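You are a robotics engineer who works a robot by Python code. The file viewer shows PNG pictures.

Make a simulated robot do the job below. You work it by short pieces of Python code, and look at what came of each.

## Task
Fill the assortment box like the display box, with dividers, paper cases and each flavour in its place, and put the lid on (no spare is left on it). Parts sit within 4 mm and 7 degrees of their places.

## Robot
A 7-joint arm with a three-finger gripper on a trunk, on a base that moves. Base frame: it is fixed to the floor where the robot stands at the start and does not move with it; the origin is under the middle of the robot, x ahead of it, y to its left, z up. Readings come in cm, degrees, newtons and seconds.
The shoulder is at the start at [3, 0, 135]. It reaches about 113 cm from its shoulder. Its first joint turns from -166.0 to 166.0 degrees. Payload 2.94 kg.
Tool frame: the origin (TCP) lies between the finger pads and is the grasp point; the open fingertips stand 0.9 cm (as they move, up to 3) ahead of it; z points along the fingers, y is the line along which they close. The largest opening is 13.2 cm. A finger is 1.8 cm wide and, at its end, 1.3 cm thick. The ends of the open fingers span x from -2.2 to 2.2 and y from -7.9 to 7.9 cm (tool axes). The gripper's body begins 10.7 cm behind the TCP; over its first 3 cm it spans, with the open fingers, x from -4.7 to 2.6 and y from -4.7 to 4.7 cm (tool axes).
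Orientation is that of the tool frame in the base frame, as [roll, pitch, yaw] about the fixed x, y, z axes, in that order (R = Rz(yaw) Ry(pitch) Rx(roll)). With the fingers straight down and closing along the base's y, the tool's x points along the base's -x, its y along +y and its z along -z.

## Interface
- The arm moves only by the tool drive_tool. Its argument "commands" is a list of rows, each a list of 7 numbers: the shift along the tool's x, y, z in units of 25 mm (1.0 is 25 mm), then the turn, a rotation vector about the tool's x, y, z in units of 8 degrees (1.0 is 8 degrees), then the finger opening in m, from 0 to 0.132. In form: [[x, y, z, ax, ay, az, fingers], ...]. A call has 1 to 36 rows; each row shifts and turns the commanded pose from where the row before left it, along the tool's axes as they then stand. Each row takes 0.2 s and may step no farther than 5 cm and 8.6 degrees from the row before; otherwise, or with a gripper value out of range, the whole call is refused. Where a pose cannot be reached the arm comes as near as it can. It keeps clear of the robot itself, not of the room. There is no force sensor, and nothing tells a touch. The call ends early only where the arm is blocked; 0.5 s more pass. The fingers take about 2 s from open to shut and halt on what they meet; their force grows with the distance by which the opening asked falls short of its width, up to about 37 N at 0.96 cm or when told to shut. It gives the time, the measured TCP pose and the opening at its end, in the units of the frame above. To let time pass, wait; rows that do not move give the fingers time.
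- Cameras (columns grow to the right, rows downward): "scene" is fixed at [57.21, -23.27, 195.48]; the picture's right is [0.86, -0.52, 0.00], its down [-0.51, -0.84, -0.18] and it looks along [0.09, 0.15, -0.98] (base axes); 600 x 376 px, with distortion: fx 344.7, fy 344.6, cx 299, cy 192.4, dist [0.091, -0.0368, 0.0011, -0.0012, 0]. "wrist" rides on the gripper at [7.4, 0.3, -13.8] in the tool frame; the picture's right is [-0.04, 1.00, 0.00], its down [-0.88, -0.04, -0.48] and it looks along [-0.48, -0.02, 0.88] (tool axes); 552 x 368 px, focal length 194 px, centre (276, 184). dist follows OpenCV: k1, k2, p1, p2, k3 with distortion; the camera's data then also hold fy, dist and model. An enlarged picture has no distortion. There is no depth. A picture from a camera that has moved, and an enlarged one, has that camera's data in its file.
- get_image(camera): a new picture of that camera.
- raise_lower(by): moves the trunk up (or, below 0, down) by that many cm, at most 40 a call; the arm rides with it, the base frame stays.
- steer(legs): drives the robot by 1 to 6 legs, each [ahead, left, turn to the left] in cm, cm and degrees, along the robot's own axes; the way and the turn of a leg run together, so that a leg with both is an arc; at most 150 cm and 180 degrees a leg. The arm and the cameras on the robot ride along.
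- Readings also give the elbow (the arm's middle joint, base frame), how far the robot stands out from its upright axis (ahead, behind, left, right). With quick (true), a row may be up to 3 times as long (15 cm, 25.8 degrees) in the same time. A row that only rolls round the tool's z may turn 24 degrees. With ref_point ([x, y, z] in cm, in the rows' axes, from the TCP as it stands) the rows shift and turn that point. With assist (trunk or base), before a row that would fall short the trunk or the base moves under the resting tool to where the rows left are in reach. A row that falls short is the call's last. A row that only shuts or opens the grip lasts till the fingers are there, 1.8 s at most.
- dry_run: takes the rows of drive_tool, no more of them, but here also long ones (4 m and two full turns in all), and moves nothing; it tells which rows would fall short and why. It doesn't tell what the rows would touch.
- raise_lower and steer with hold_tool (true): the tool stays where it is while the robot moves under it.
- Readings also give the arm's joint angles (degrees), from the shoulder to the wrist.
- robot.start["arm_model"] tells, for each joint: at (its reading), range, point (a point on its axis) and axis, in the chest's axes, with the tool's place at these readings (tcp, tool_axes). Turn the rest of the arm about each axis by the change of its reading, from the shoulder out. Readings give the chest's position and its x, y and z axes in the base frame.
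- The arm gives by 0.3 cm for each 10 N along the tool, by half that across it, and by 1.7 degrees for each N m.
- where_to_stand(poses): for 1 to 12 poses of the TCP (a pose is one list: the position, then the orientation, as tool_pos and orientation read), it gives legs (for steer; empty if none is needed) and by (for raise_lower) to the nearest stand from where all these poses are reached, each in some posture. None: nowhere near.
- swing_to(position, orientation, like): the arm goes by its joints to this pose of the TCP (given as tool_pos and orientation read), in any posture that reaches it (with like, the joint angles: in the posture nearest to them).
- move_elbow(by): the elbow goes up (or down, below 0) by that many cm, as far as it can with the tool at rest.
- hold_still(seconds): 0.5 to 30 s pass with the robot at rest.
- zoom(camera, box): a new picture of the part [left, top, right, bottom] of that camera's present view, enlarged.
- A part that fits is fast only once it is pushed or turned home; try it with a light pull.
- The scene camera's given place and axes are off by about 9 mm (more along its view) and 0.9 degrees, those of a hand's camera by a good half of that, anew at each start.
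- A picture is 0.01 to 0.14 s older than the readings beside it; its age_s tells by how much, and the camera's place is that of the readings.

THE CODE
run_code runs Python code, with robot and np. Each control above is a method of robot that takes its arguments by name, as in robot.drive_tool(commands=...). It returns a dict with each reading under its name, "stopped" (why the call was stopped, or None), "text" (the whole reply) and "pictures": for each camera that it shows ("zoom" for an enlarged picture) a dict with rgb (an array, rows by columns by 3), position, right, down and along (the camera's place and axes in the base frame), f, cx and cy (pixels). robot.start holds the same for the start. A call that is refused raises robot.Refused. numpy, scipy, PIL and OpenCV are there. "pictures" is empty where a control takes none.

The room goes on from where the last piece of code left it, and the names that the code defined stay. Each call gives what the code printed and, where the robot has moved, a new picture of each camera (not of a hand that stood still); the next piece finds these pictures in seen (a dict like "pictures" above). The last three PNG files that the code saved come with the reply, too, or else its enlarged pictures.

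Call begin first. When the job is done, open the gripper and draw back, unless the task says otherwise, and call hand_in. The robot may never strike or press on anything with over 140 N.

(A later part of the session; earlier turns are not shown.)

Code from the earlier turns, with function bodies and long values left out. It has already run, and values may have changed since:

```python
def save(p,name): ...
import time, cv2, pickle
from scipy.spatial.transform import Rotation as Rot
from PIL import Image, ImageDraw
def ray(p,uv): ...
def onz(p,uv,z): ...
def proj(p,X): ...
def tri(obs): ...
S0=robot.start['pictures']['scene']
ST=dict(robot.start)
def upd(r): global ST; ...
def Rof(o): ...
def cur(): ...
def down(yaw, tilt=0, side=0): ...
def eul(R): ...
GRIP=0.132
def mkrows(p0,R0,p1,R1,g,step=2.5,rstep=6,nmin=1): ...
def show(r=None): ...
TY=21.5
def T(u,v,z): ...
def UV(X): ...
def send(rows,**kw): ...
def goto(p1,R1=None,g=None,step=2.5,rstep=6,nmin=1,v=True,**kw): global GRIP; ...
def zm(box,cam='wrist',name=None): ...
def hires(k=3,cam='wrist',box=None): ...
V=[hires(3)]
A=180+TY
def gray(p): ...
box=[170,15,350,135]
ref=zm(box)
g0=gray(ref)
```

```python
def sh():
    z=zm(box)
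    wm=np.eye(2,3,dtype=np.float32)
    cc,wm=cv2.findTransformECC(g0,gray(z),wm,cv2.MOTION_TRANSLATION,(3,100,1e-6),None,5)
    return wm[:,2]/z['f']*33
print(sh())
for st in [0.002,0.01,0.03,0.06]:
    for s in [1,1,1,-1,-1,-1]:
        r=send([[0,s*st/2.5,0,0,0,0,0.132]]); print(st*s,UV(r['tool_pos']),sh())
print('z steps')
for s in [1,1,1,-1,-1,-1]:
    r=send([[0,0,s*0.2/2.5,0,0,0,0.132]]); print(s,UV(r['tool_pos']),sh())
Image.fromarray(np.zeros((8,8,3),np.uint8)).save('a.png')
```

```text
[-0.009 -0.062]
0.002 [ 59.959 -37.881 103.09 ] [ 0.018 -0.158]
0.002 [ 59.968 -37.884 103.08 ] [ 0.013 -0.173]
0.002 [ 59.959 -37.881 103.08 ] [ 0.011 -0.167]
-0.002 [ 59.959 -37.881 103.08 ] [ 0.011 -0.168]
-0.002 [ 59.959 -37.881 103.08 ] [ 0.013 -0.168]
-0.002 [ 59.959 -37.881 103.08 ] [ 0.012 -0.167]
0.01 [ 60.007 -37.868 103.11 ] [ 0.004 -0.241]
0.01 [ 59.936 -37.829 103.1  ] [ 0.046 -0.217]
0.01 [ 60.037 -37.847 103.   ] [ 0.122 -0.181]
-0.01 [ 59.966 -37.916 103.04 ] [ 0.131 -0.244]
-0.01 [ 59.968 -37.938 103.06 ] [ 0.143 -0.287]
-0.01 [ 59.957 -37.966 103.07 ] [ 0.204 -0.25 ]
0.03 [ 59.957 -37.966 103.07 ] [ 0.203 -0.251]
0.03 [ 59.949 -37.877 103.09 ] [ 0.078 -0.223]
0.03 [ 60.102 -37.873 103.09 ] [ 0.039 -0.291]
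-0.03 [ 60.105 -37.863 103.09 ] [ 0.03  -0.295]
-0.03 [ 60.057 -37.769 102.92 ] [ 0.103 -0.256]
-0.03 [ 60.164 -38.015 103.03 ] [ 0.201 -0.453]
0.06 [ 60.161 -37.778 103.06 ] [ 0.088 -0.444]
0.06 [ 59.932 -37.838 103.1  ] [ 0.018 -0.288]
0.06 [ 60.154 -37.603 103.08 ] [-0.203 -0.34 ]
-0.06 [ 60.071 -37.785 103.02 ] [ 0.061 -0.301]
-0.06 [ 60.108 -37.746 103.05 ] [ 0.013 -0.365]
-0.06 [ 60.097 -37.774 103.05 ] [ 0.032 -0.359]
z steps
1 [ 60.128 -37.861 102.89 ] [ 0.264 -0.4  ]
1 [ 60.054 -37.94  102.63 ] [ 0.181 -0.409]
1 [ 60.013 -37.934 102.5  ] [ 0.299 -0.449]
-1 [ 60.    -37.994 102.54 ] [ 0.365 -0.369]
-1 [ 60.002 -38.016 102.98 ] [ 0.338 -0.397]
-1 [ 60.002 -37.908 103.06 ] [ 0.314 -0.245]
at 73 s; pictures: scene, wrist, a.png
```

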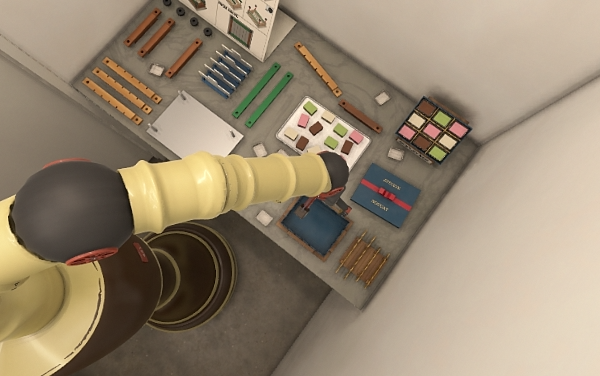

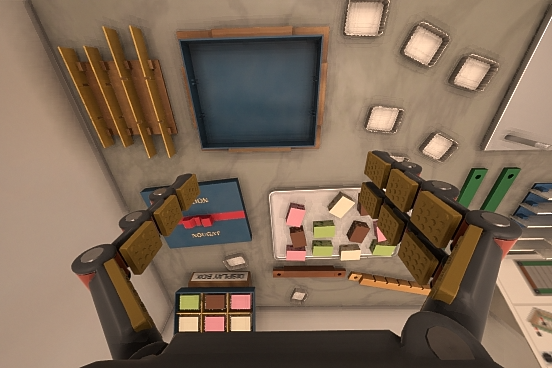

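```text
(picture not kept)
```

```python
CP=T(60.0,-37.84,103.06); CR=Rof([-179.97,-0.17,-158.4])
def resync():
    global CP,CR
    CP,CR=cur()
def after(gain=0.25,v=True):
    global CP,CR
    p,R=cur(); e=p-CP; er=np.degrees((R*CR.inv()).as_rotvec())
    if v: print('t',ST['t'],'at',UV(p),'err(uv)',UV(e),'rot err',UV(er),'grip',ST['grip_width'])
    if ST.get('stopped'):
        print(ST['text']); resync(); return False
    if np.linalg.norm(e)>0.6: print('  !! large error',UV(e))
    CP=CP+gain*e; CR=Rot.from_rotvec(np.radians(er)*gain)*CR
    return True
class Blocked(Exception): pass
def path(wps,g=None,gain=0.25,v=True,check=False,**kw):
    # wps: list of (pos,R or None,step)
    global CP,CR,GRIP
    if g is not None: GRIP=g
    rows=[];p,R=CP,CR
    for w in wps:
        p1=np.array(w[0],float);R1=w[1] if len(w)>1 and w[1] is not None else R
        st=w[2] if len(w)>2 else 2.5
        rows+=mkrows(p,R,p1,R1,GRIP,st,w[3] if len(w)>3 else 6); p,R=p1,R1
    if check:
        for n in [len(rows)]:
            d=robot.dry_run(commands=rows[:36])
            if 'every row is in reach' not in d['text']: raise Blocked(d['text'])
    send(rows,**kw); CP,CR=p,R
    if not after(gain,v): raise Blocked(ST['stopped'])
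def go(p1,R1=None,step=2.5,g=None,rstep=6,**kw): path([(p1,R1,step,rstep)],g=g,**kw)
def grip(g,n=1):
    global GRIP
    GRIP=g; send([[0,0,0,0,0,0,float(g)]]*n); print('grip',ST['grip_width'])
for (u,v,z,dy,ti,si) in [(56,-40,96,0,25,0),(66,-38,96,0,-25,0),(62,-44,97,0,0,20),(62,-34,97,0,0,-20),(62,-40,96,90,-25,0),(70,-24,95,90,20,0)]:
    R=down(A+dy,ti,si); print('cam at',UV(T(u,v,z)+R.apply([7.4,0.3,-13.8])),'wrist at',UV(T(u,v,z)+R.apply([0,0,-27])))
    try: go(T(u,v,z),R,check=True)
    except Blocked as e: print(e); continue
    V.append(hires(3))
save(V[-6],'a.png');save(V[-5],'b.png');save(V[-1],'c.png')
```

```text
cam at [ 55.125 -39.7   111.634] wrist at [ 67.411 -40.    120.47 ]
t 74.9 at [ 55.822 -40.196  96.   ] err(uv) [-0.178 -0.196  0.   ] rot err [-0.091 -0.1   -0.158] grip 13.2
cam at [ 53.461 -37.7   105.38 ] wrist at [ 54.589 -38.    120.47 ]
t 77.1 at [ 65.976 -38.102  96.07 ] err(uv) [-0.024 -0.102  0.07 ] rot err [-0.272  0.    -0.127] grip 13.2
cam at [ 54.6   -38.998 109.865] wrist at [ 62.    -34.765 122.372]
t 78.8 at [ 62.144 -43.847  96.92 ] err(uv) [ 0.144  0.153 -0.08 ] rot err [ 0.  -0.1  0.1] grip 13.2
cam at [ 54.6   -38.438 110.07 ] wrist at [ 62.    -43.235 122.372]
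t 80.7 at [ 61.788 -34.055  96.93 ] err(uv) [-0.212 -0.055 -0.07 ] rot err [-0.1 -0.1  0.2] grip 13.2
cam at [ 61.7   -52.539 105.38 ] wrist at [ 62.    -51.411 120.47 ]
t 84.5 at [ 61.89  -40.071  95.93 ] err(uv) [-0.11  -0.071 -0.07 ] rot err [ 0.    -0.181  0.015] grip 13.2
cam at [ 69.7   -26.234 110.499] wrist at [ 70.    -14.765 120.372]
t 86.7 at [ 70.067 -23.817  94.91 ] err(uv) [ 0.067  0.183 -0.09 ] rot err [-0.1    0.282 -0.103] grip 13.2
at 87 s; pictures: scene, wrist, a.png, b.png, c.png
```

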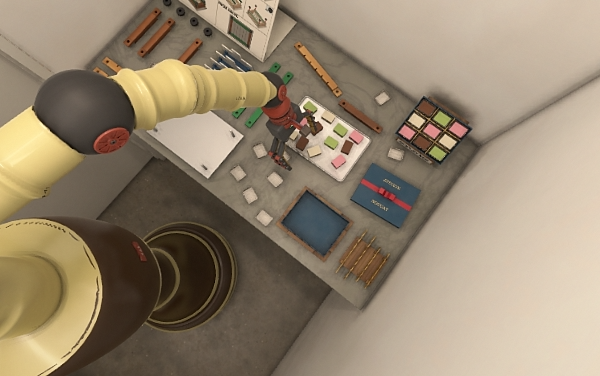

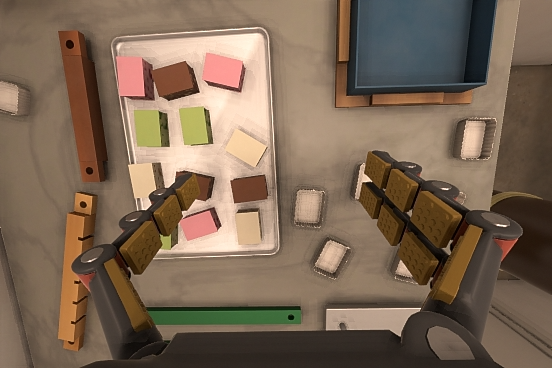

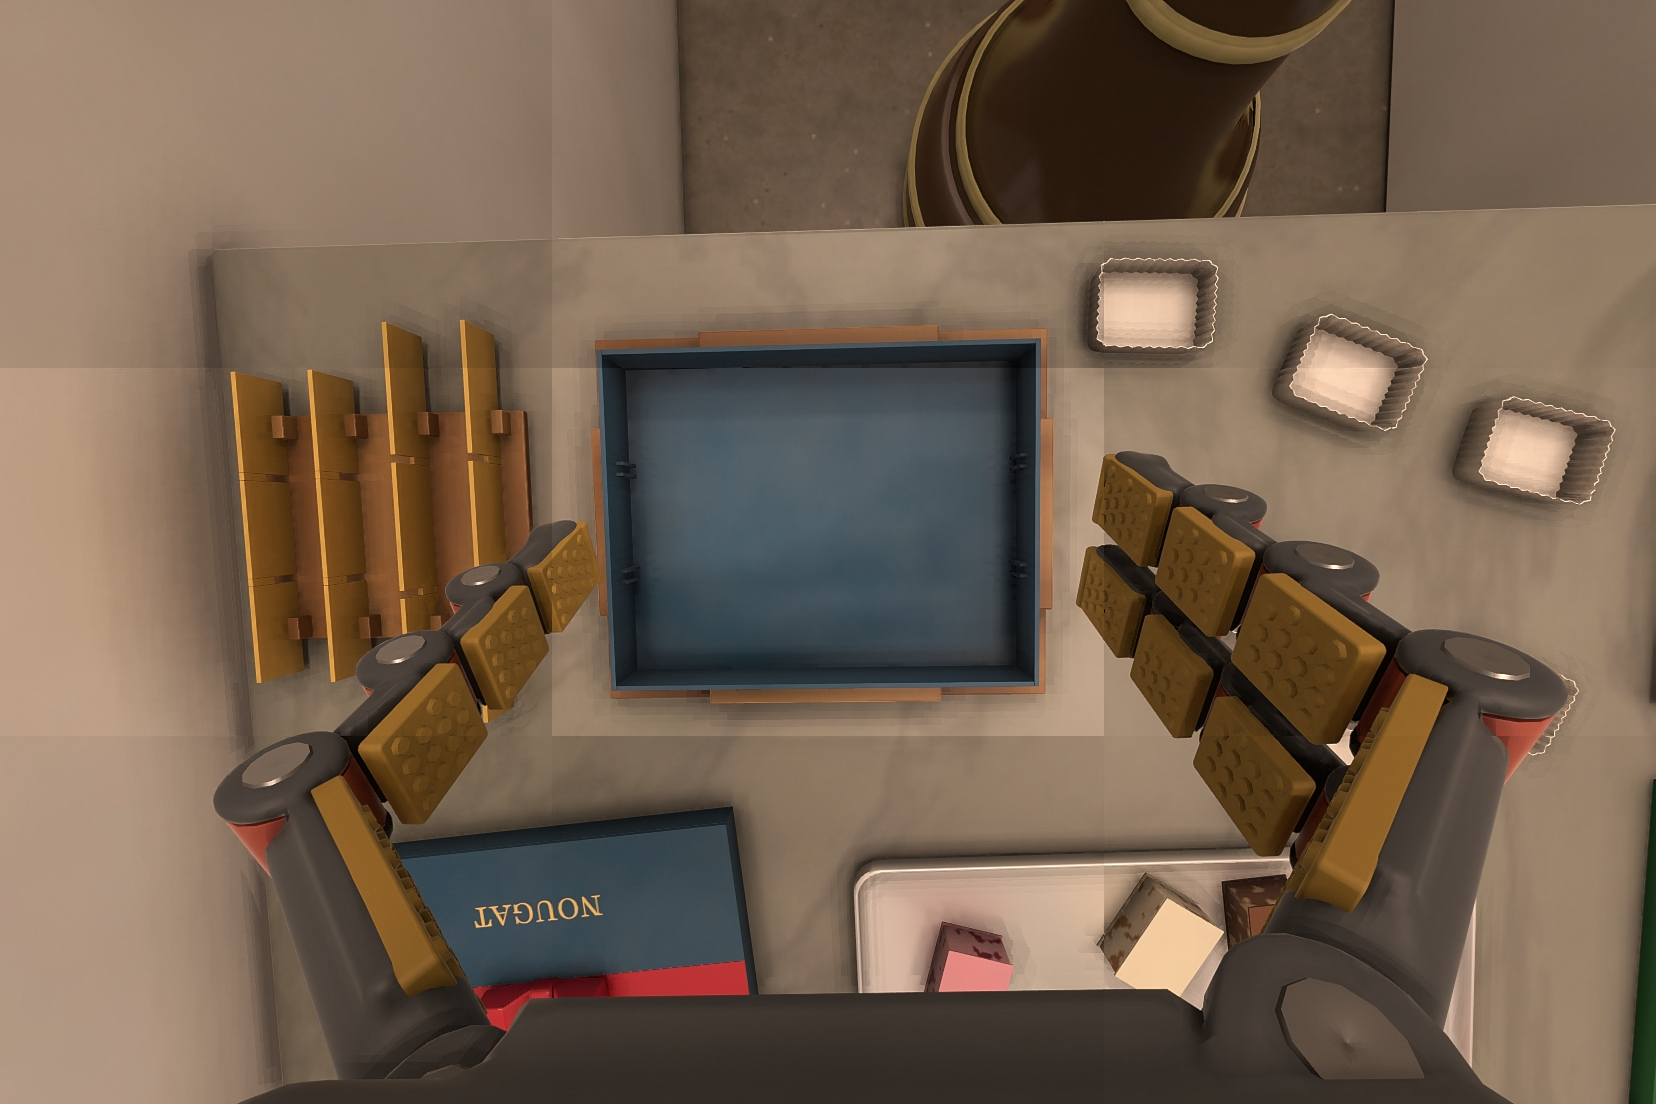

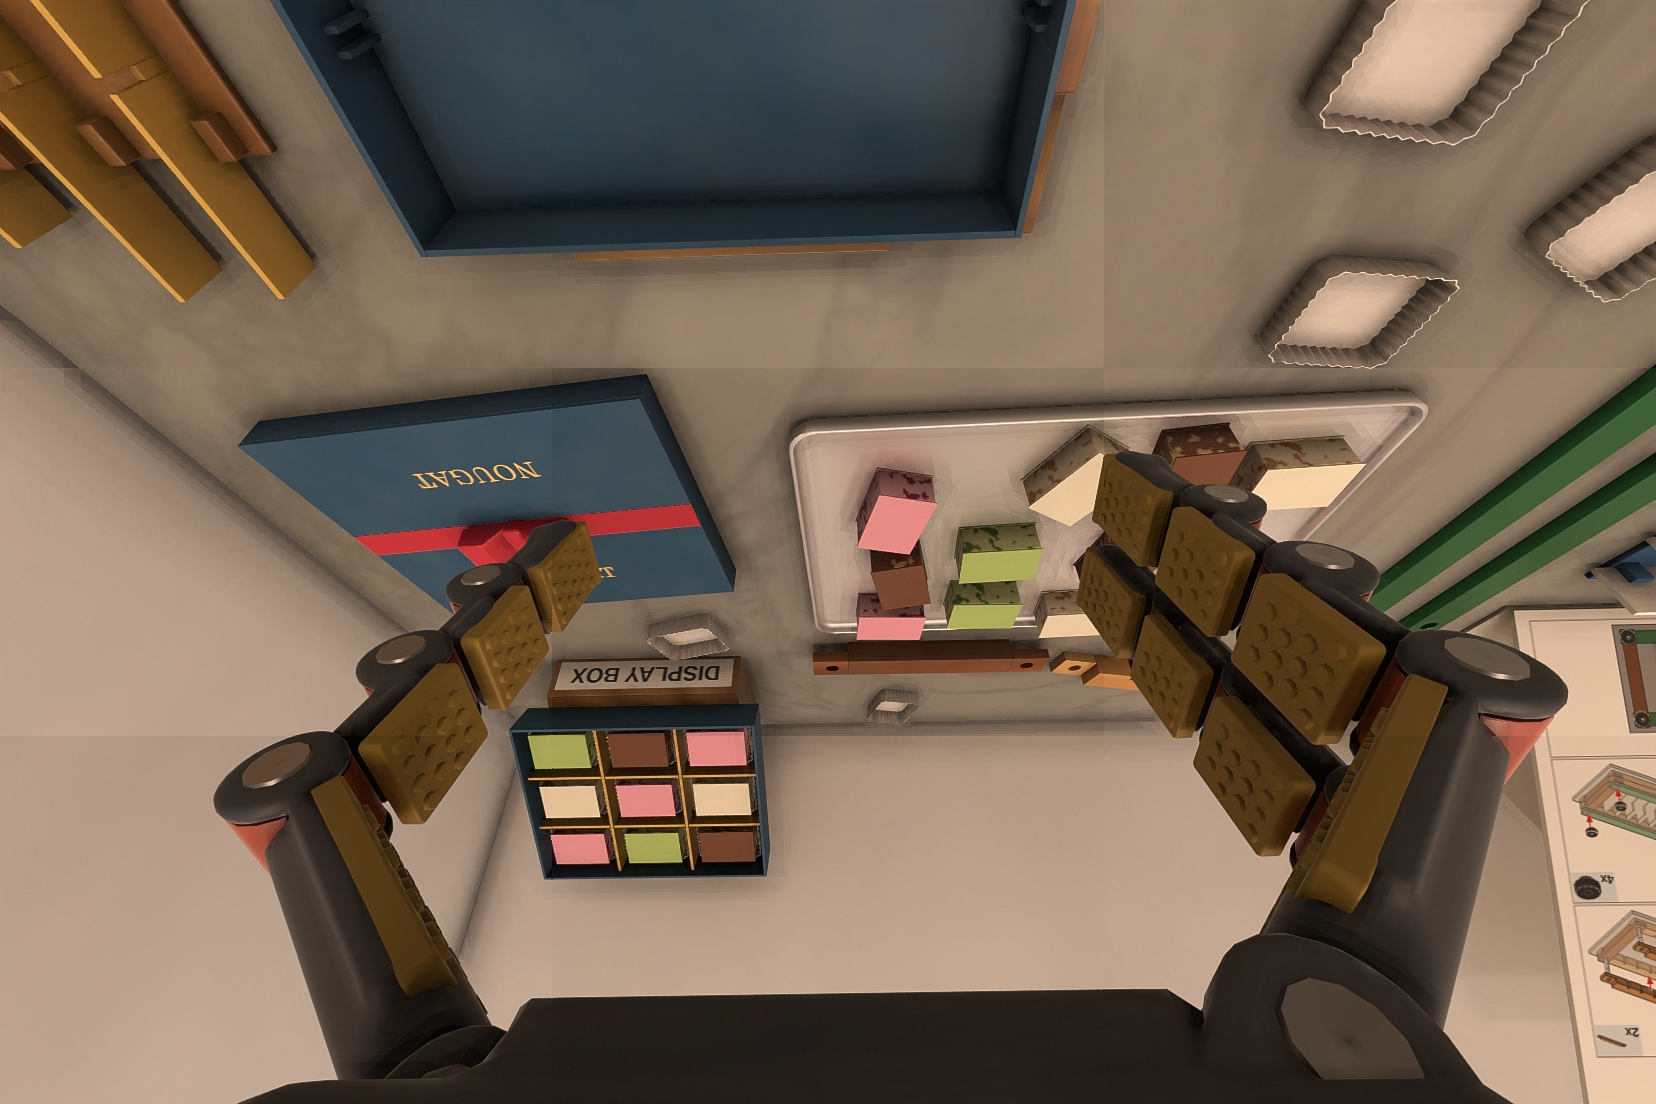

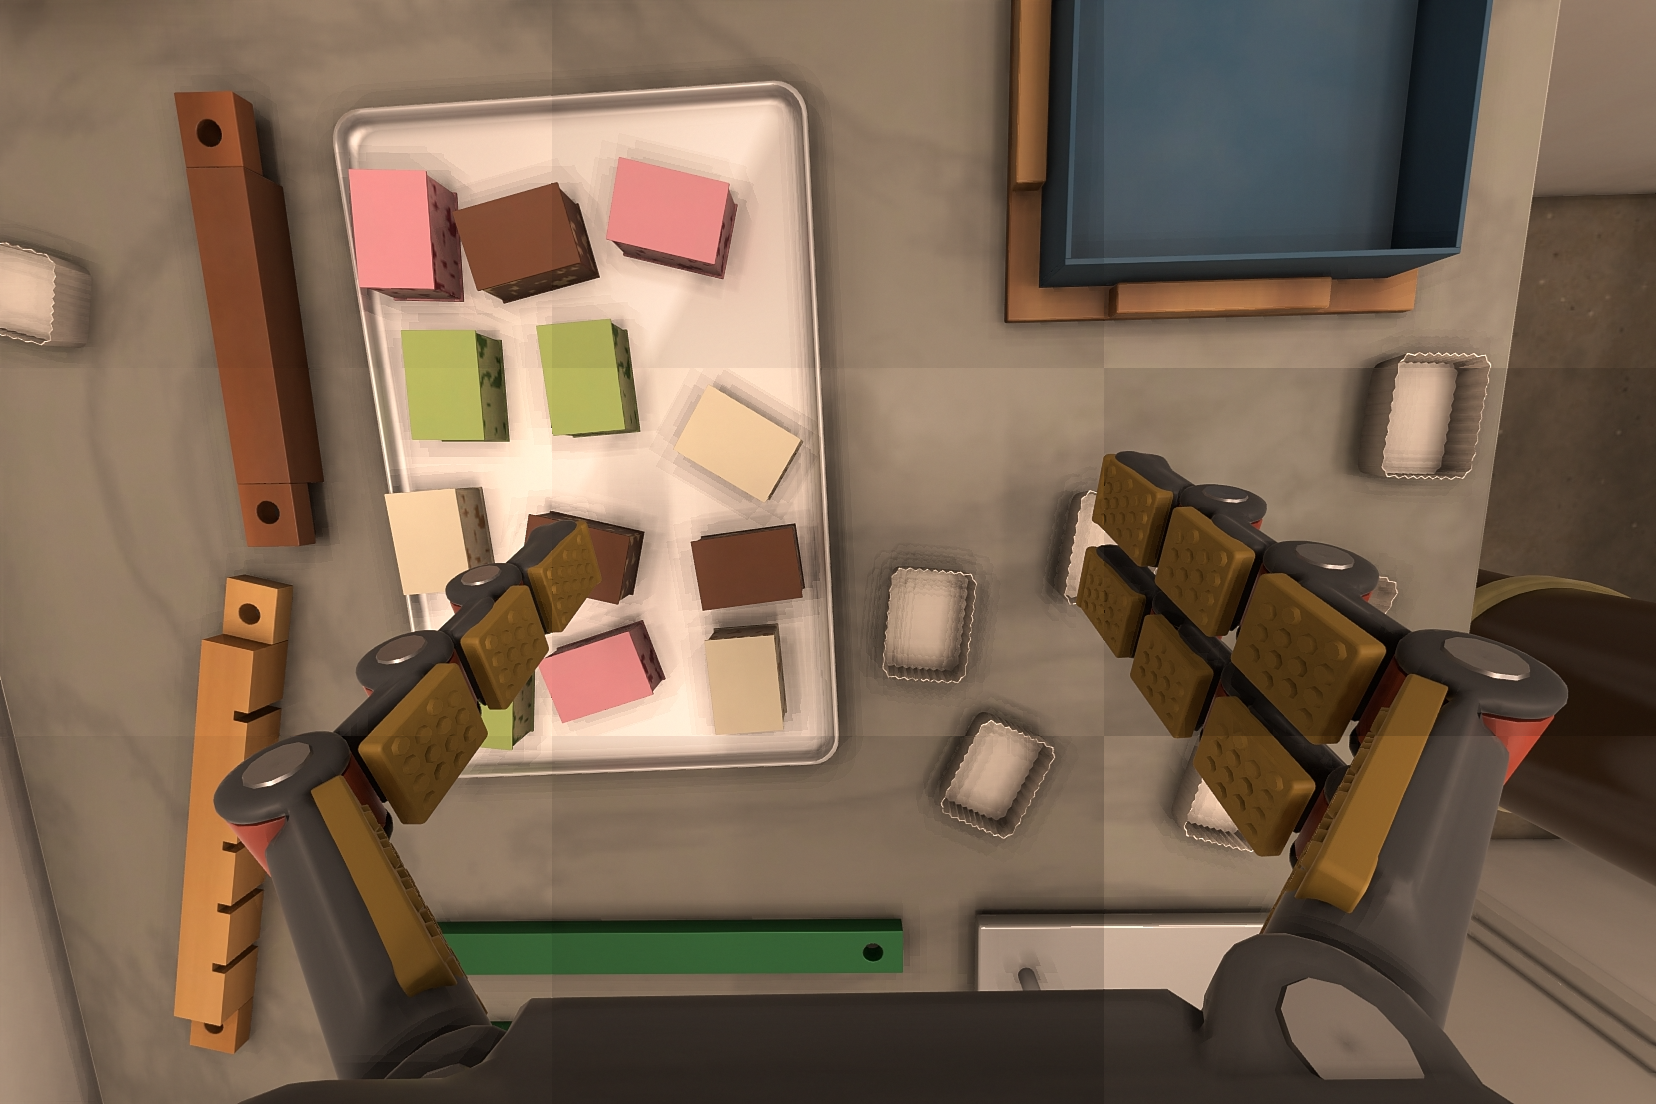

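```python
from scipy.optimize import least_squares
obs={
'bNR':{1:(610,156),3:(1115,83),7:(655,600),8:(597,350)},
'bNL':{1:(1110,145),3:(1040,530),7:(584,234),8:(1040,338),13:(1461,253)},
'bFR':{1:(668,513),3:(722,93),7:(909,595),8:(611,690),9:(421,256)},
'bFL':{1:(1047,507),3:(761,535),7:(928,226),8:(1039,688),9:(1022,236),13:(1066,264)},
'lNL':{1:(771,610),3:(577,235),7:(1030,513),8:(726,823),9:(640,398)},
'lFL':{1:(809,791),3:(253,282),7:(1321,477),9:(733,591)},
'lNR':{7:(1025,753),9:(239,444)},
'hR':{1:(889,890),3:(87,418),7:(1606,357),9:(832,668),13:(209,132)},
'hL':{1:(1083,888),3:(238,657),9:(1026,665),13:(268,512)},
'hG':{1:(1558,597),3:(703,864),13:(873,952)},
'pFR':{13:(619,157),1:(926,743),3:(419,448),7:(1284,331),9:(859,546)},
'pNR':{13:(730,183),1:(941,697),3:(508,457),7:(1196,308),9:(882,495)},
'pNL':{13:(714,262),1:(993,705),3:(511,518),7:(1230,237),9:(936,503)},
'pFL':{13:(607,237),1:(972,751),3:(426,505),7:(1320,260),9:(910,554)},
}
def camRt(p):
    M=np.array([p['right'],p['down'],p['along']],float).T
    return Rot.from_matrix(M),np.array(p['position'],float)
def corr(p,he,d=None):
    R,t=camRt(p)
    t=t+R.apply(he[:3]);R=R*Rot.from_rotvec(np.radians(he[3:6]))
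    if d is not None: t=t+d[:3];R=Rot.from_rotvec(np.radians(d[3:6]))*R
    M=R.as_matrix();q=dict(p);q.update(position=t,right=M[:,0],down=M[:,1],along=M[:,2]);return q
def BA(obs,V,sig=1.0,he0=np.zeros(6)):
    names=list(obs);vs=sorted({i for n in names for i in obs[n]})
    X0=np.array([tri([(corr(V[i],he0),uv) for i,uv in obs[n].items()])[0] for n in names])
    idx={i:[k for k,n in enumerate(names) if i in obs[n]] for i in vs}
    uvs={i:np.array([obs[names[k]][i] for k in idx[i]],float) for i in vs}
    def f(x):
        he=x[:6];D=x[6:6+6*len(vs)].reshape(-1,6);X=x[6+6*len(vs):].reshape(-1,3)
        r=[he[:3]/0.5,he[3:]/0.6,(D[:,:3]/0.05).ravel(),(D[:,3:]/0.08).ravel()]
        for j,i in enumerate(vs):
            r.append(((proj(corr(V[i],he,D[j]),X[idx[i]])-uvs[i])/sig).ravel())
        return np.concatenate(r)
    s=least_squares(f,np.concatenate([he0,np.zeros(6*len(vs)),X0.ravel()]),loss='soft_l1',f_scale=2.0)
    C=np.linalg.inv(s.jac.T@s.jac)
    he=s.x[:6];D=dict(zip(vs,s.x[6:6+6*len(vs)].reshape(-1,6)));X=dict(zip(names,s.x[6+6*len(vs):].reshape(-1,3)))
    print('he',he,'sd',np.sqrt(np.diag(C))[:6],'rms px',np.sqrt(np.mean((s.fun[6+6*len(vs):]*sig)**2)))
    return he,D,X
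he,D,X=BA(obs,V)
for i in D: print(i,D[i])
for n in X: print(n,UV(X[n]),[np.round(proj(corr(V[i],he,D[i]),X[n])[0]-uv,1).tolist() for i,uv in obs[n].items()])
```

```text
he [-0.264 -0.1    0.483 -0.17  -0.312 -0.246] sd [0.042 0.067 0.105 0.087 0.097 0.163] rms px 1.2723240677673573
1 [ 0.074 -0.013  0.033 -0.003 -0.104  0.018]
3 [-0.005 -0.013  0.054  0.015 -0.005 -0.038]
7 [-0.008  0.044 -0.046  0.043  0.044  0.014]
8 [-0.049  0.043 -0.023  0.037  0.037 -0.047]
9 [ 0.039 -0.08  -0.03  -0.038  0.001 -0.   ]
13 [-0.043  0.009  0.013 -0.013  0.033  0.001]
bNR [ 48.212 -49.357  88.551] [[-0.2, 0.8], [0.7, -0.4], [0.2, -0.4], [0.8, -0.3]]
bNL [ 48.474 -32.459  88.443] [[0.0, -0.8], [-0.5, -0.3], [0.2, 0.5], [0.7, 0.7], [0.2, 0.1]]
bFR [ 61.527 -49.621  88.541] [[-0.0, 0.8], [0.1, -0.2], [-0.4, 0.9], [0.2, -0.0], [0.5, -0.4]]
bFL [ 61.856 -32.685  88.479] [[-0.3, 0.7], [-1.1, 0.2], [-0.4, -1.2], [-0.2, -1.3], [-0.8, 0.3], [0.4, 0.2]]
lNL [ 67.9   -45.622  87.112] [[0.5, 0.9], [4.0, -0.3], [2.7, -2.5], [-0.8, 0.4], [-1.2, -0.1]]
lFL [ 82.02  -44.452  86.903] [[-0.8, 0.5], [0.1, 0.1], [-0.0, 0.4], [0.9, -0.3]]
lNR [ 69.705 -63.345  86.735] [[-0.1, 0.2], [0.1, -0.0]]
hR [ 92.667 -39.135  86.902] [[0.2, -0.2], [0.1, 0.1], [-0.3, 0.3], [0.6, -0.3], [-0.4, -0.1]]
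hL [ 93.037 -25.15   86.882] [[-0.4, 0.8], [-0.2, -0.1], [0.5, -0.5], [0.2, -0.0]]
hG [69.18  -3.804 86.074] [[0.1, 0.0], [0.1, -0.1], [-0.1, -0.1]]
pFR [ 77.401 -37.276  87.491] [[-0.2, 0.4], [-0.8, 0.9], [-0.4, 0.7], [-2.5, -1.1], [-1.2, 1.0]]
pNR [ 73.54  -36.286  87.444] [[-1.4, -0.4], [4.9, -3.9], [-0.2, 8.5], [-0.1, 1.0], [-2.8, -0.7]]
pNL [ 74.213 -33.623  87.511] [[0.6, -0.2], [-0.1, -3.2], [-1.1, -0.2], [0.8, 0.3], [0.9, 0.1]]
pFL [ 77.981 -34.579  87.648] [[1.1, 0.3], [-1.1, 0.8], [-0.3, -1.2], [0.3, -0.4], [0.7, 0.5]]
at 87 s; pictures: none, as the robot has not moved
```

```python
pickle.dump(V,open('V.pkl','wb'))
stack=np.stack([cv2.GaussianBlur(cv2.cvtColor(v['rgb'],cv2.COLOR_RGB2GRAY),(0,0),2).astype(np.float32) for v in V])
gm=np.full((1104,1656),255,np.uint8)
cv2.fillPoly(gm,[np.array([(600,505),(520,515),(430,575),(340,650),(200,770),(310,1070),(220,1104),(1520,1104),(1470,1010),(1580,700),(1500,620),(1390,560),(1270,480),(1110,435),(1065,600),(1180,780),(1250,900),(1190,975),(500,985),(430,860),(500,740),(615,590)])],0)
def corners(v):
    g=cv2.cvtColor(v['rgb'],cv2.COLOR_RGB2GRAY).astype(np.float32); g=np.sqrt(g)*16
    g=cv2.GaussianBlur(g,(0,0),0.8)
    m=gm.copy()
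    for x in (552,1104): m[:,x-6:x+6]=0
    for y in (368,736): m[y-6:y+6]=0
    c=cv2.goodFeaturesToTrack(g,900,0.01,7,mask=m,blockSize=5)
    c2=cv2.cornerSubPix(g,c.copy(),(5,5),(-1,-1),(3,40,0.01))
    ok=np.linalg.norm(c2-c,axis=2)[:,0]<4
    return c2[ok,0].astype(float)
CS=[corners(v) for v in V];print([len(c) for c in CS])
from scipy.spatial import cKDTree
def rays(p,U):
    d=p['along']+((U[:,:1]-p['cx'])/p['f'])*p['right']+((U[:,1:]-p['cy'])/p['f'])*p['down'];return d/np.linalg.norm(d,axis=1,keepdims=True)
def tracks(cams,tol,minv,use):
    KD=[cKDTree(c) for c in CS];cand=[]
    for i in use:
        for j in use:
            if j<=i: continue
            a,b=cams[i],cams[j];B=b['position']-a['position']
            if np.linalg.norm(B)<6: continue
            da,db=rays(a,CS[i]),rays(b,CS[j])
            n=np.cross(da[:,None],db[None]);nn=np.linalg.norm(n,axis=2)
            dist=np.abs(n@B)/nn
            I,J=np.where(dist<0.05)
            t=np.einsum('ij,ij->i',np.cross(B,db[J]),n[I,J])/nn[I,J]**2
            P=a['position']+da[I]*t[:,None]
            cand.append(P[(P[:,2]>84)&(P[:,2]<90)&(t>0)])
    P=np.concatenate(cand);Ds=[];Is=[]
    for i in range(len(V)):
        d,k=KD[i].query(proj(cams[i],P));Ds.append(d);Is.append(k)
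    Ds=np.array(Ds);Is=np.array(Is);sc=np.clip(1-(Ds/tol)**2,0,1).sum(0);used=set();out={}
    for k in np.argsort(-sc):
        vs=[i for i in range(len(V)) if Ds[i,k]<tol and (i,Is[i,k]) not in used]
        if len(vs)<minv: continue
        for i in vs: used.add((i,Is[i,k]))
        out['t%d'%len(out)]={i:CS[i][Is[i,k]] for i in vs}
        if len(out)>=130: break
    return out
# per-view pose refinement from the box corners and holes first
cams=[]
for i,v in enumerate(V):
    if i in D: cams.append(corr(v,he,D[i]));continue
    best=None;KD=cKDTree(CS[i]);P=np.array([X[n] for n in X])
    def f(d): return np.concatenate([d[:3]/0.05,d[3:]/0.08,np.minimum(KD.query(proj(corr(v,he,d),P))[0],6)])
    s=least_squares(f,np.zeros(6),loss='soft_l1');cams.append(corr(v,he,s.x))
ob=tracks(cams,2.5,7,list(D));print(len(ob),np.bincount([i for o in ob.values() for i in o]))
t=time.time();he2,D2,X2=BA(ob,V,0.7,he);print(time.time()-t)
```

```text
[687, 778, 681, 572, 836, 734, 546, 445, 473, 597, 393, 832, 612, 485]
130 [ 76 102  98  89  80  97  61  66  31  94  62  91  64  78]
he [-0.248 -0.156  0.569 -0.178 -0.292 -0.227] sd [0.023 0.037 0.061 0.033 0.046 0.071] rms px 0.5686075321742358
24.247288942337036
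at 87 s; pictures: none, as the robot has not moved
```

```python
cams=[corr(v,he2,D2[i]) for i,v in enumerate(V)]
ob=tracks(cams,1.5,6,list(range(14)));print(len(ob),np.bincount([i for o in ob.values() for i in o]))
HE,D3,X3=BA(ob,V,0.6,he2)
cams=[corr(v,HE,D3[i]) for i,v in enumerate(V)]
print(np.array(list(D3.values())).std(0))
L=UV(np.array(list(X3.values())));L=L[np.lexsort((L[:,0],np.round(L[:,1]/10)))]
print(np.round(L,2).tolist())
def ortho(p,z,u0,u1,v0,v1,s=50,grid=1,name=None,gain=1.0):
    # picture: up = +u, left = +v (as the robot sees the table)
    W=int((v1-v0)*s);H=int((u1-u0)*s)
    vv,uu=np.meshgrid(v1-(np.arange(W)+.5)/s,u1-(np.arange(H)+.5)/s)
    P=T(uu.ravel(),vv.ravel(),np.full(uu.size,z)).T
    m=proj(p,P).reshape(H,W,2).astype(np.float32)
    img=cv2.remap(p['rgb'],m[...,0],m[...,1],cv2.INTER_CUBIC)
    if gain!=1: img=(255*(img/255.)**(1/gain)).astype(np.uint8)
    if grid:
        img=img.copy()
        for u in np.arange(np.ceil(u0),u1,grid):
            y=int(round((u1-u)*s-.5));cv2.line(img,(0,y),(10,y),(0,255,255),1);cv2.putText(img,'%g'%u,(12,y+4),0,0.4,(0,255,255),1)
            for v in np.arange(np.ceil(v0),v1,grid): cv2.circle(img,(int(round((v1-v)*s-.5)),y),1,(0,255,255),-1)
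        for v in np.arange(np.ceil(v0),v1,grid):
            x=int(round((v1-v)*s-.5));cv2.line(img,(x,0),(x,10),(0,255,255),1);cv2.putText(img,'%g'%v,(x-14,22),0,0.4,(0,255,255),1)
    if name: Image.fromarray(img).save(name)
    return img
ortho(cams[8],88.5,45,65,-67,-30,40,name='a.png',gain=1.5);
```

```text
130 [87 96 91 77 76 95 70 59 35 76 73 86 50 56]
he [-0.247 -0.155  0.575 -0.171 -0.284 -0.212] sd [0.023 0.036 0.058 0.032 0.046 0.07 ] rms px 0.3188636547594966
[0.054 0.048 0.045 0.047 0.051 0.064]
[[50.69, -64.18, 86.23], [50.8, -57.75, 86.26], [50.84, -55.04, 86.24], [59.47, -64.23, 86.3], [59.61, -57.92, 86.23], [61.06, -64.91, 87.62], [61.09, -61.7, 87.57], [62.95, -58.53, 87.56], [71.6, -56.06, 86.83], [71.65, -56.82, 86.77], [72.46, -56.53, 86.67], [72.5, -55.81, 86.78], [75.24, -56.47, 88.08], [76.97, -56.37, 88.14], [77.5, -62.57, 86.76], [93.89, -61.59, 88.69], [49.78, -54.0, 85.42], [50.88, -54.52, 86.3], [52.91, -49.01, 85.88], [58.67, -54.63, 86.32], [59.68, -54.75, 86.21], [61.39, -49.47, 88.39], [61.4, -49.49, 85.86], [68.09, -45.71, 86.74], [68.09, -45.7, 85.19], [71.26, -51.59, 86.76], [72.04, -51.36, 86.81], [72.07, -52.14, 86.77], [72.16, -53.59, 86.85], [74.79, -51.42, 88.05], [75.89, -45.0, 86.78], [76.54, -51.23, 88.08], [76.6, -52.59, 88.28], [76.73, -54.31, 87.59], [79.19, -51.92, 86.83], [87.15, -47.13, 86.3], [93.16, -53.97, 86.09], [93.35, -46.57, 87.65], [93.4, -46.64, 85.28], [93.41, -46.11, 85.2], [94.03, -46.03, 88.72], [73.5, -36.3, 87.38], [73.54, -36.26, 85.57], [73.78, -35.12, 85.71], [75.63, -36.84, 86.41], [75.68, -36.81, 87.21], [79.52, -35.38, 86.63], [79.74, -36.58, 85.54], [79.77, -36.58, 87.31], [82.08, -44.48, 86.72], [84.46, -37.19, 85.58], [84.56, -36.23, 86.83], [84.58, -36.53, 86.03], [91.65, -40.5, 86.68], [91.68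, -37.99, 85.97], [91.69, -37.98, 86.73], [91.72, -37.91, 85.14], [92.72, -39.66, 86.71], [93.82, -40.57, 86.7], [94.1, -44.57, 88.71], [45.11, -25.0, 86.34], [45.16, -25.07, 85.22], [48.05, -29.49, 86.32], [48.35, -29.16, 86.36], [48.43, -28.56, 86.37], [57.59, -33.11, 85.88], [61.69, -32.84, 88.35], [63.07, -31.48, 85.56], [71.35, -27.14, 87.36], [73.84, -34.5, 86.41], [74.3, -33.6, 85.64], [74.31, -33.64, 87.2], [74.68, -29.26, 87.3], [74.82, -29.23, 85.48], [76.3, -26.96, 87.33], [78.11, -27.81, 85.55], [78.28, -31.83, 87.3], [78.28, -31.81, 85.55], [79.21, -33.86, 87.28], [83.38, -31.63, 85.58], [83.46, -31.61, 87.25], [83.47, -27.71, 87.4], [83.51, -30.21, 86.04], [83.51, -30.75, 87.23], [83.52, -29.61, 87.29], [83.53, -28.98, 86.8], [83.6, -28.27, 87.26], [83.61, -27.64, 85.54], [84.69, -34.8, 87.25], [84.83, -33.24, 87.2], [84.93, -25.75, 85.6], [87.52, -33.38, 87.35], [87.75, -25.68, 87.33], [91.98, -26.35, 85.18], [92.02, -26.26, 86.71], [45.42, -24.65, 86.36], [48.3, -24.8, 86.32], [50.68, -21.49, 86.36], [59.96, -24.73, 86.35], [65.17, -21.54, 86.27], [65.3, -16.85, 86.3], [71.62, -21.0, 85.56], [71.87, -23.77, 85.59], [72.73, -15.43, 85.51], [72.81, -19.48, 87.33], [75.46, -19.37, 87.34], [75.61, -20.58, 87.33], [75.86, -23.37, 87.36], [75.88, -23.34, 85.56], [78.28, -23.65, 85.58], [78.66, -19.79, 85.58], [79.02, -20.97, 85.51], [82.15, -24.66, 85.54], [84.87, -21.84, 87.24], [92.09, -23.73, 86.7], [94.1, -21.82, 85.19], [94.16, -21.84, 85.89], [94.79, -19.39, 85.93], [94.86, -19.37, 86.7], [95.99, -16.11, 84.99], [96.2, -22.37, 85.87], [96.9, -19.91, 86.69], [62.95, -10.0, 85.25], [64.31, -14.91, 86.32], [64.32, -5.02, 86.02], [96.85, -13.05, 84.99], [67.8, -4.79, 85.17], [67.87, -2.58, 85.87], [67.92, 0.79, 85.13], [72.22, 7.89, 86.75]]
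at 87 s; pictures: a.png
```

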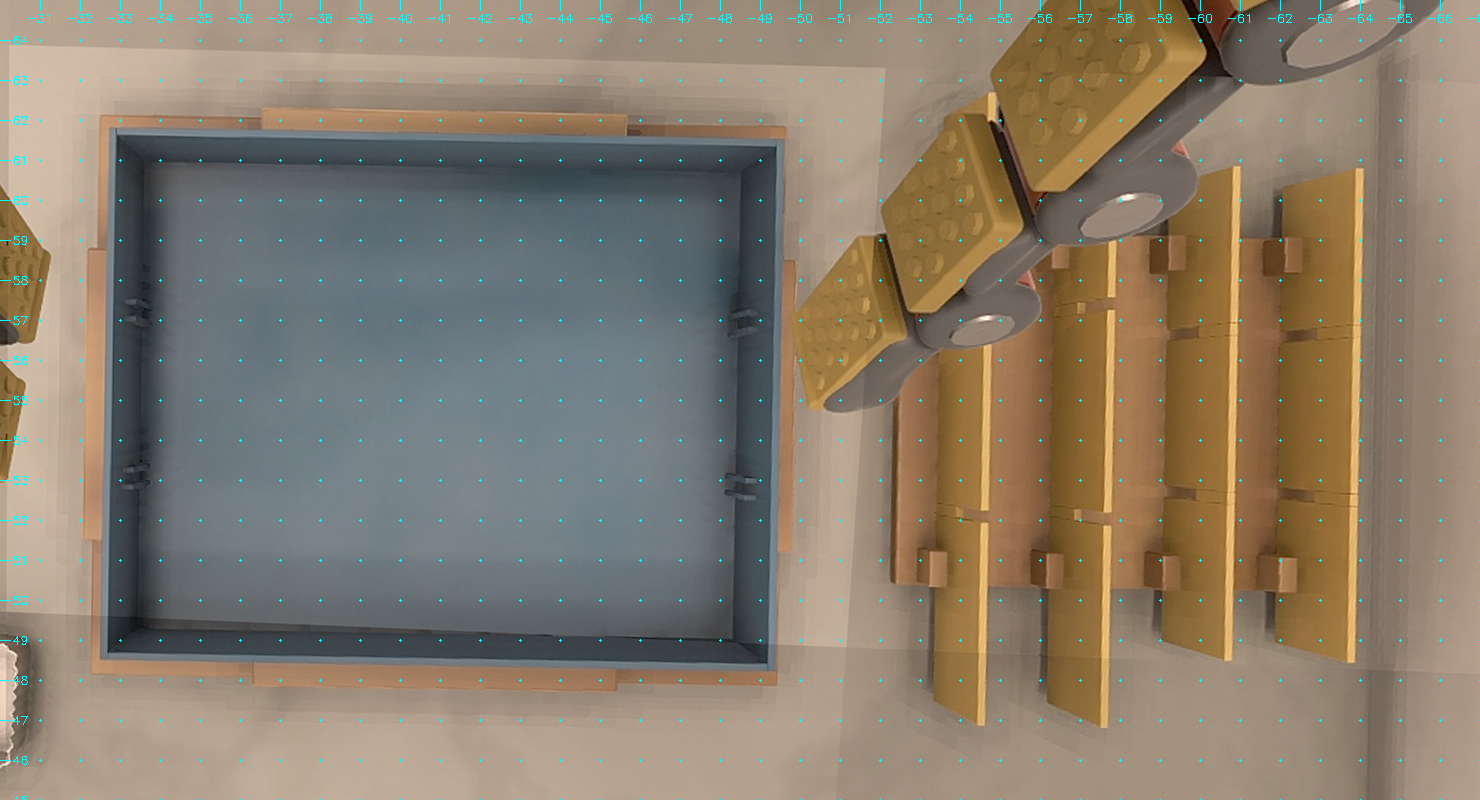

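```python
for i,uv,z in [(8,(677,20),0),(8,(685,230),0),(7,(160,449),0),(7,(530,447),0),(0,(662,5),0),(0,(671,95),0),(3,(1250,45),0),(3,(1650,34),0),(8,(215,251),85.15),(8,(270,900),85.15),(7,(632,792),85.15),(7,(1190,790),85.15),(8,(1650,205),85.15),(0,(600,890),85.15),(0,(1280,886),85.15),(8,(1393,10),0),(8,(1387,210),0)]:
    print(i,uv,UV(onz(cams[i],uv,z)))
from scipy.ndimage import map_coordinates
def prep(p):
    if '_g' not in p: p['_g']=cv2.GaussianBlur(np.sqrt(p['rgb'].astype(np.float32))*16,(0,0),0.8)
    return p['_g']
def edgepts(p,P0,P1,n=20,rng=4,t0=0.08,t1=0.92,mask=None,thr=3):
    g=prep(p);ts=np.linspace(t0,t1,n);P=P0+ts[:,None]*(P1-P0);U=proj(p,P)
    d=U[-1]-U[0];d/=np.linalg.norm(d);nr=np.array([-d[1],d[0]]);ss=np.arange(-rng-1,rng+1.01,0.25);out=[]
    for t,u in zip(ts,U):
        if not(8<u[0]<g.shape[1]-8 and 8<u[1]<g.shape[0]-8): continue
        if mask is not None and not mask[int(u[1]),int(u[0])]: continue
        Q=u+ss[:,None]*nr
        pr=np.mean([np.stack([map_coordinates(g[...,c],[(Q+o*d)[:,1],(Q+o*d)[:,0]],order=1) for c in range(3)],1) for o in(-2,-1,0,1,2)],0)
        gr=np.linalg.norm(pr[4:]-pr[:-4],axis=1);k=np.argmax(gr)
        if k in(0,len(gr)-1) or gr[k]<thr: continue
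        w=np.clip(gr[max(0,k-4):k+5]-0.6*gr[k],0,None);s=(ss[2:-2][max(0,k-4):k+5]*w).sum()/w.sum()
        out.append(u+s*nr)
    return np.array(out).reshape(-1,2)
def rectc(x):
    u,v,z,a,lu,lv=x;c,s=np.cos(np.radians(a)),np.sin(np.radians(a))
    return np.array([T(u+c*du*lu/2-s*dv*lv/2,v+s*du*lu/2+c*dv*lv/2,z) for du,dv in[(-1,-1),(-1,1),(1,1),(1,-1)]])
def linedist(p,P0,P1,U):
    a,b=proj(p,np.array([P0,P1]));d=(b-a)/np.linalg.norm(b-a);return (U-a)@np.array([-d[1],d[0]])
def fitrect(cs,x0,sd=(1,1,1,5,1,1),rngs=(5,3,2),mask=None,n=14,v=True):
    x=np.array(x0,float);x0=x.copy();sd=np.array(sd,float)
    for rng in rngs:
        C=rectc(x);E=[(p,k,edgepts(p,C[k],C[(k+1)%4],n,rng,mask=mask)) for p in cs for k in range(4)]
        def f(y):
            C=rectc(y);return np.concatenate([(y-x0)/sd]+[linedist(p,C[k],C[(k+1)%4],U) for p,k,U in E if len(U)])
        s=least_squares(f,x,loss='cauchy',f_scale=0.8);x=s.x
    if v: print('rect',x,'med px',np.median(np.abs(s.fun[6:])).round(2),'n',len(s.fun)-6)
    return x
BOX=fitrect(cams,[55.02,-41.03,88.4,-1,13.3,16.85],mask=gm)
LID=fitrect(cams,[75.7,-54,86.77,-5,14.0,17.6],mask=gm,rngs=(10,5,3,2))
DV=[fitrect(cams,[55.0,v,87.58,-1,l,0.22],mask=gm,rngs=(4,2,1.5,1.5)) for v,l in[(-55.25,16.2),(-58.42,16.2),(-61.55,12.6),(-64.75,12.6)]]
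```

```text
8 (677, 20) [-35.357 -67.021   0.   ]
8 (685, 230) [  1.462 -67.489   0.   ]
7 (160, 449) [-80.701 -65.325   0.   ]
7 (530, 447) [ -4.622 -67.911   0.   ]
0 (662, 5) [ 15.639 -67.556   0.   ]
0 (671, 95) [ 26.938 -68.108   0.   ]
3 (1250, 45) [ -5.917 -67.492   0.   ]
3 (1650, 34) [-64.83  -66.341   0.   ]
8 (215, 251) [ 42.241 -67.512  85.15 ]
8 (270, 900) [ 72.219 -68.045  85.15 ]
7 (632, 792) [ 42.266 -67.922  85.15 ]
7 (1190, 790) [ 82.639 -69.078  85.15 ]
8 (1650, 205) [43.269 -6.238 85.15 ]
0 (600, 890) [107.306 -68.478  85.15 ]
0 (1280, 886) [108.709   0.893  85.15 ]
8 (1393, 10) [-29.906  59.661   0.   ]
8 (1387, 210) [ 4.062 59.515  0.   ]
rect [ 55.018 -41.054  88.348  -0.98   13.031  16.632] med px 0.11 n 607
rect [ 75.857 -53.873  86.74    5.026  14.04   17.649] med px 0.09 n 468
rect [ 54.965 -55.271  87.557  -1.006  16.091   0.198] med px 0.08 n 307
rect [ 54.838 -58.382  87.546  -1.019  16.126   0.   ] med px 0.18 n 316
rect [ 55.052 -61.676  87.561  -1.018  12.539   0.199] med px 0.13 n 169
rect [ 54.886 -64.755  87.579  -0.996  12.302   0.   ] med px 0.1 n 270
at 87 s; pictures: none, as the robot has not moved
```

```python
TY=20.5; A=180+TY
def reframe(x):
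    q=UV(Rot.from_euler('z',21.5,degrees=True).apply(x[:3])); return np.array([q[0],q[1],q[2],x[3]+1,x[4],x[5]])
BOX=reframe(BOX);LID=reframe(LID);DV=[reframe(d) for d in DV]
DV=[fitrect(cams,[DV[0][0] if k<2 else DV[2][0],DV[0][1]-3.2*k,87.56,0,[16.1,12.54][k//2],0.2],sd=(1,1,.02,1,.03,.01),mask=gm,rngs=(2,1.5,1.5)) for k in range(4)]
print(BOX,LID)
for i,uv,z in [(8,(685,230),0),(7,(530,447),0),(0,(671,95),0),(8,(215,251),85.15),(8,(270,900),85.15),(7,(632,792),85.15),(0,(600,890),85.15),(0,(1280,886),85.15),(8,(1650,205),85.15)]:
    print(i,uv,UV(onz(cams[i],uv,z)))
go(T(66,-28,112),down(A),check=True)
go(T(72,-35,145),down(A,-90),check=True)
show()
```

```text
rect [ 55.921 -54.303  87.557  -0.006  16.092   0.199] med px 0.08 n 307
rect [ 55.962 -57.506  87.557  -0.026  16.005   0.199] med px 0.12 n 282
rect [ 56.131 -60.705  87.561  -0.016  12.506   0.199] med px 0.13 n 171
rect [ 56.175 -63.905  87.561   0.008  12.54    0.2  ] med px 0.14 n 156
[ 55.726 -40.088  88.348   0.02   13.031  16.632] [ 76.786 -52.541  86.74    6.026  14.04   17.649]
8 (685, 230) [  2.64  -67.454   0.   ]
7 (530, 447) [ -3.436 -67.981   0.   ]
0 (671, 95) [ 28.123 -67.627   0.   ]
8 (215, 251) [ 43.412 -66.765  85.15 ]
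8 (270, 900) [ 73.396 -66.774  85.15 ]
7 (632, 792) [ 43.445 -67.174  85.15 ]
0 (600, 890) [108.484 -66.595  85.15 ]
0 (1280, 886) [108.677   2.79   85.15 ]
8 (1650, 205) [43.372 -5.482 85.15 ]
t 91.1 at [ 66.148 -28.159 111.92 ] err(uv) [ 0.148 -0.159 -0.08 ] rot err [-0.2 -0.1 -0. ] grip 13.2
t 95.2 at [ 71.921 -35.047 145.18 ] err(uv) [-0.079 -0.047  0.18 ] rot err [-0.098 -0.018 -0.1  ] grip 13.2
t 95.2 pos [79.64, -7.64, 145.18] ori [-79.6, 89.9, -59.2] grip 13.2 q [18.4, -16.3, 82.2, 54.0, 121.8, 47.7, -132.6] elbow [18.19, -4.89, 162.32] trunk [-41.4, 12.6]
at 95 s; pictures: scene, wrist
```

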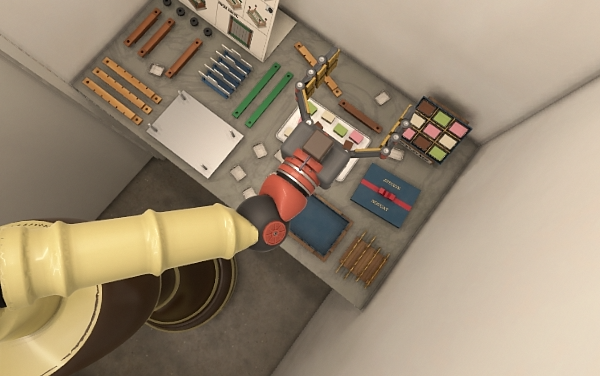

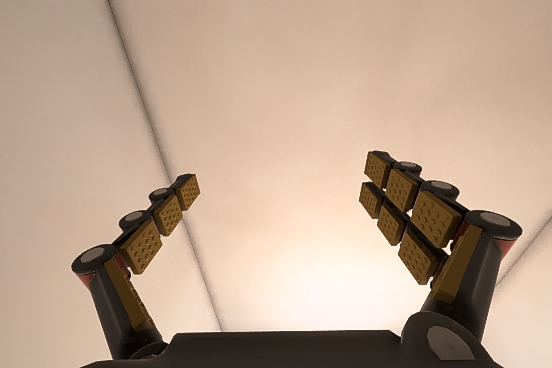

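```python
go(T(64,-41.8,152),down(A,-113),check=True);show()
FS={}
def tool_ortho(p,x=0,y0=-11,y1=11,z0=-22,z1=5,s=30,pose=None):
    P0,R0=pose or (CP,CR)
    W=int((y1-y0)*s);H=int((z1-z0)*s)
    yy,zz=np.meshgrid(y1-(np.arange(W)+.5)/s,z1-(np.arange(H)+.5)/s)
    P=P0+R0.apply(np.stack([np.full(yy.size,x),yy.ravel(),zz.ravel()],1))
    m=proj(p,P).reshape(H,W,2).astype(np.float32)-0.5
    img=cv2.remap(p['rgb'],m[...,0],m[...,1],cv2.INTER_CUBIC)
    for z in np.arange(np.ceil(z0),z1):
        yv=int(round((z1-z)*s-.5));cv2.putText(img,'%g'%z,(2,yv+4),0,0.4,(0,0,255),1)
        for y in np.arange(np.ceil(y0),y1): cv2.circle(img,(int(round((y1-y)*s-.5)),yv),1,(0,255,255),-1)
    for y in np.arange(np.ceil(y0),y1): cv2.putText(img,'%g'%y,(int(round((y1-y)*s-.5))-6,12),0,0.4,(0,0,255),1)
    return img
print(proj(S0,CP),proj(S0,CP+CR.apply([0,0,-25])))
c=proj(S0,CP+CR.apply([0,0,-4]))[0]
for g in [0.132,0.08,0.05,0.035,0.015,0.0]:
    grip(g); robot.hold_still(seconds=0.5)
    FS[g]=dict(s=zm([c[0]-135,c[1]-85,c[0]+135,c[1]+85],'scene'),w=hires(3,box=[184,122.67,368,245.3]),gw=ST['grip_width'],pose=cur())
Image.fromarray(np.concatenate([tool_ortho(FS[g]['s'],z0=-14,s=25) for g in[0.132,0.08,0.05]],1)).save('a.png')
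Image.fromarray(np.concatenate([tool_ortho(FS[g]['s'],z0=-14,y0=-7,y1=7,s=38) for g in[0.035,0.015,0.0]],1)).save('b.png')
```

```text
t 97.5 at [ 64.324 -41.889 152.05 ] err(uv) [ 0.324 -0.089  0.05 ] rot err [-0.078  0.1    0.084] grip 13.2
t 97.5 pos [74.92, -16.71, 152.05] ori [-0.2, 67.1, 20.4] grip 13.2 q [27.7, -13.3, 86.7, 49.3, 133.8, 72.4, -138.9] elbow [18.64, -7.91, 160.53] trunk [-41.9, 12.1]
[[387.47  141.067]] [[280.792 277.938]]
grip 13.2
grip 8.0
grip 4.98
grip 3.48
grip 1.46
grip 0.02
at 106 s; pictures: scene, wrist, a.png, b.png
```

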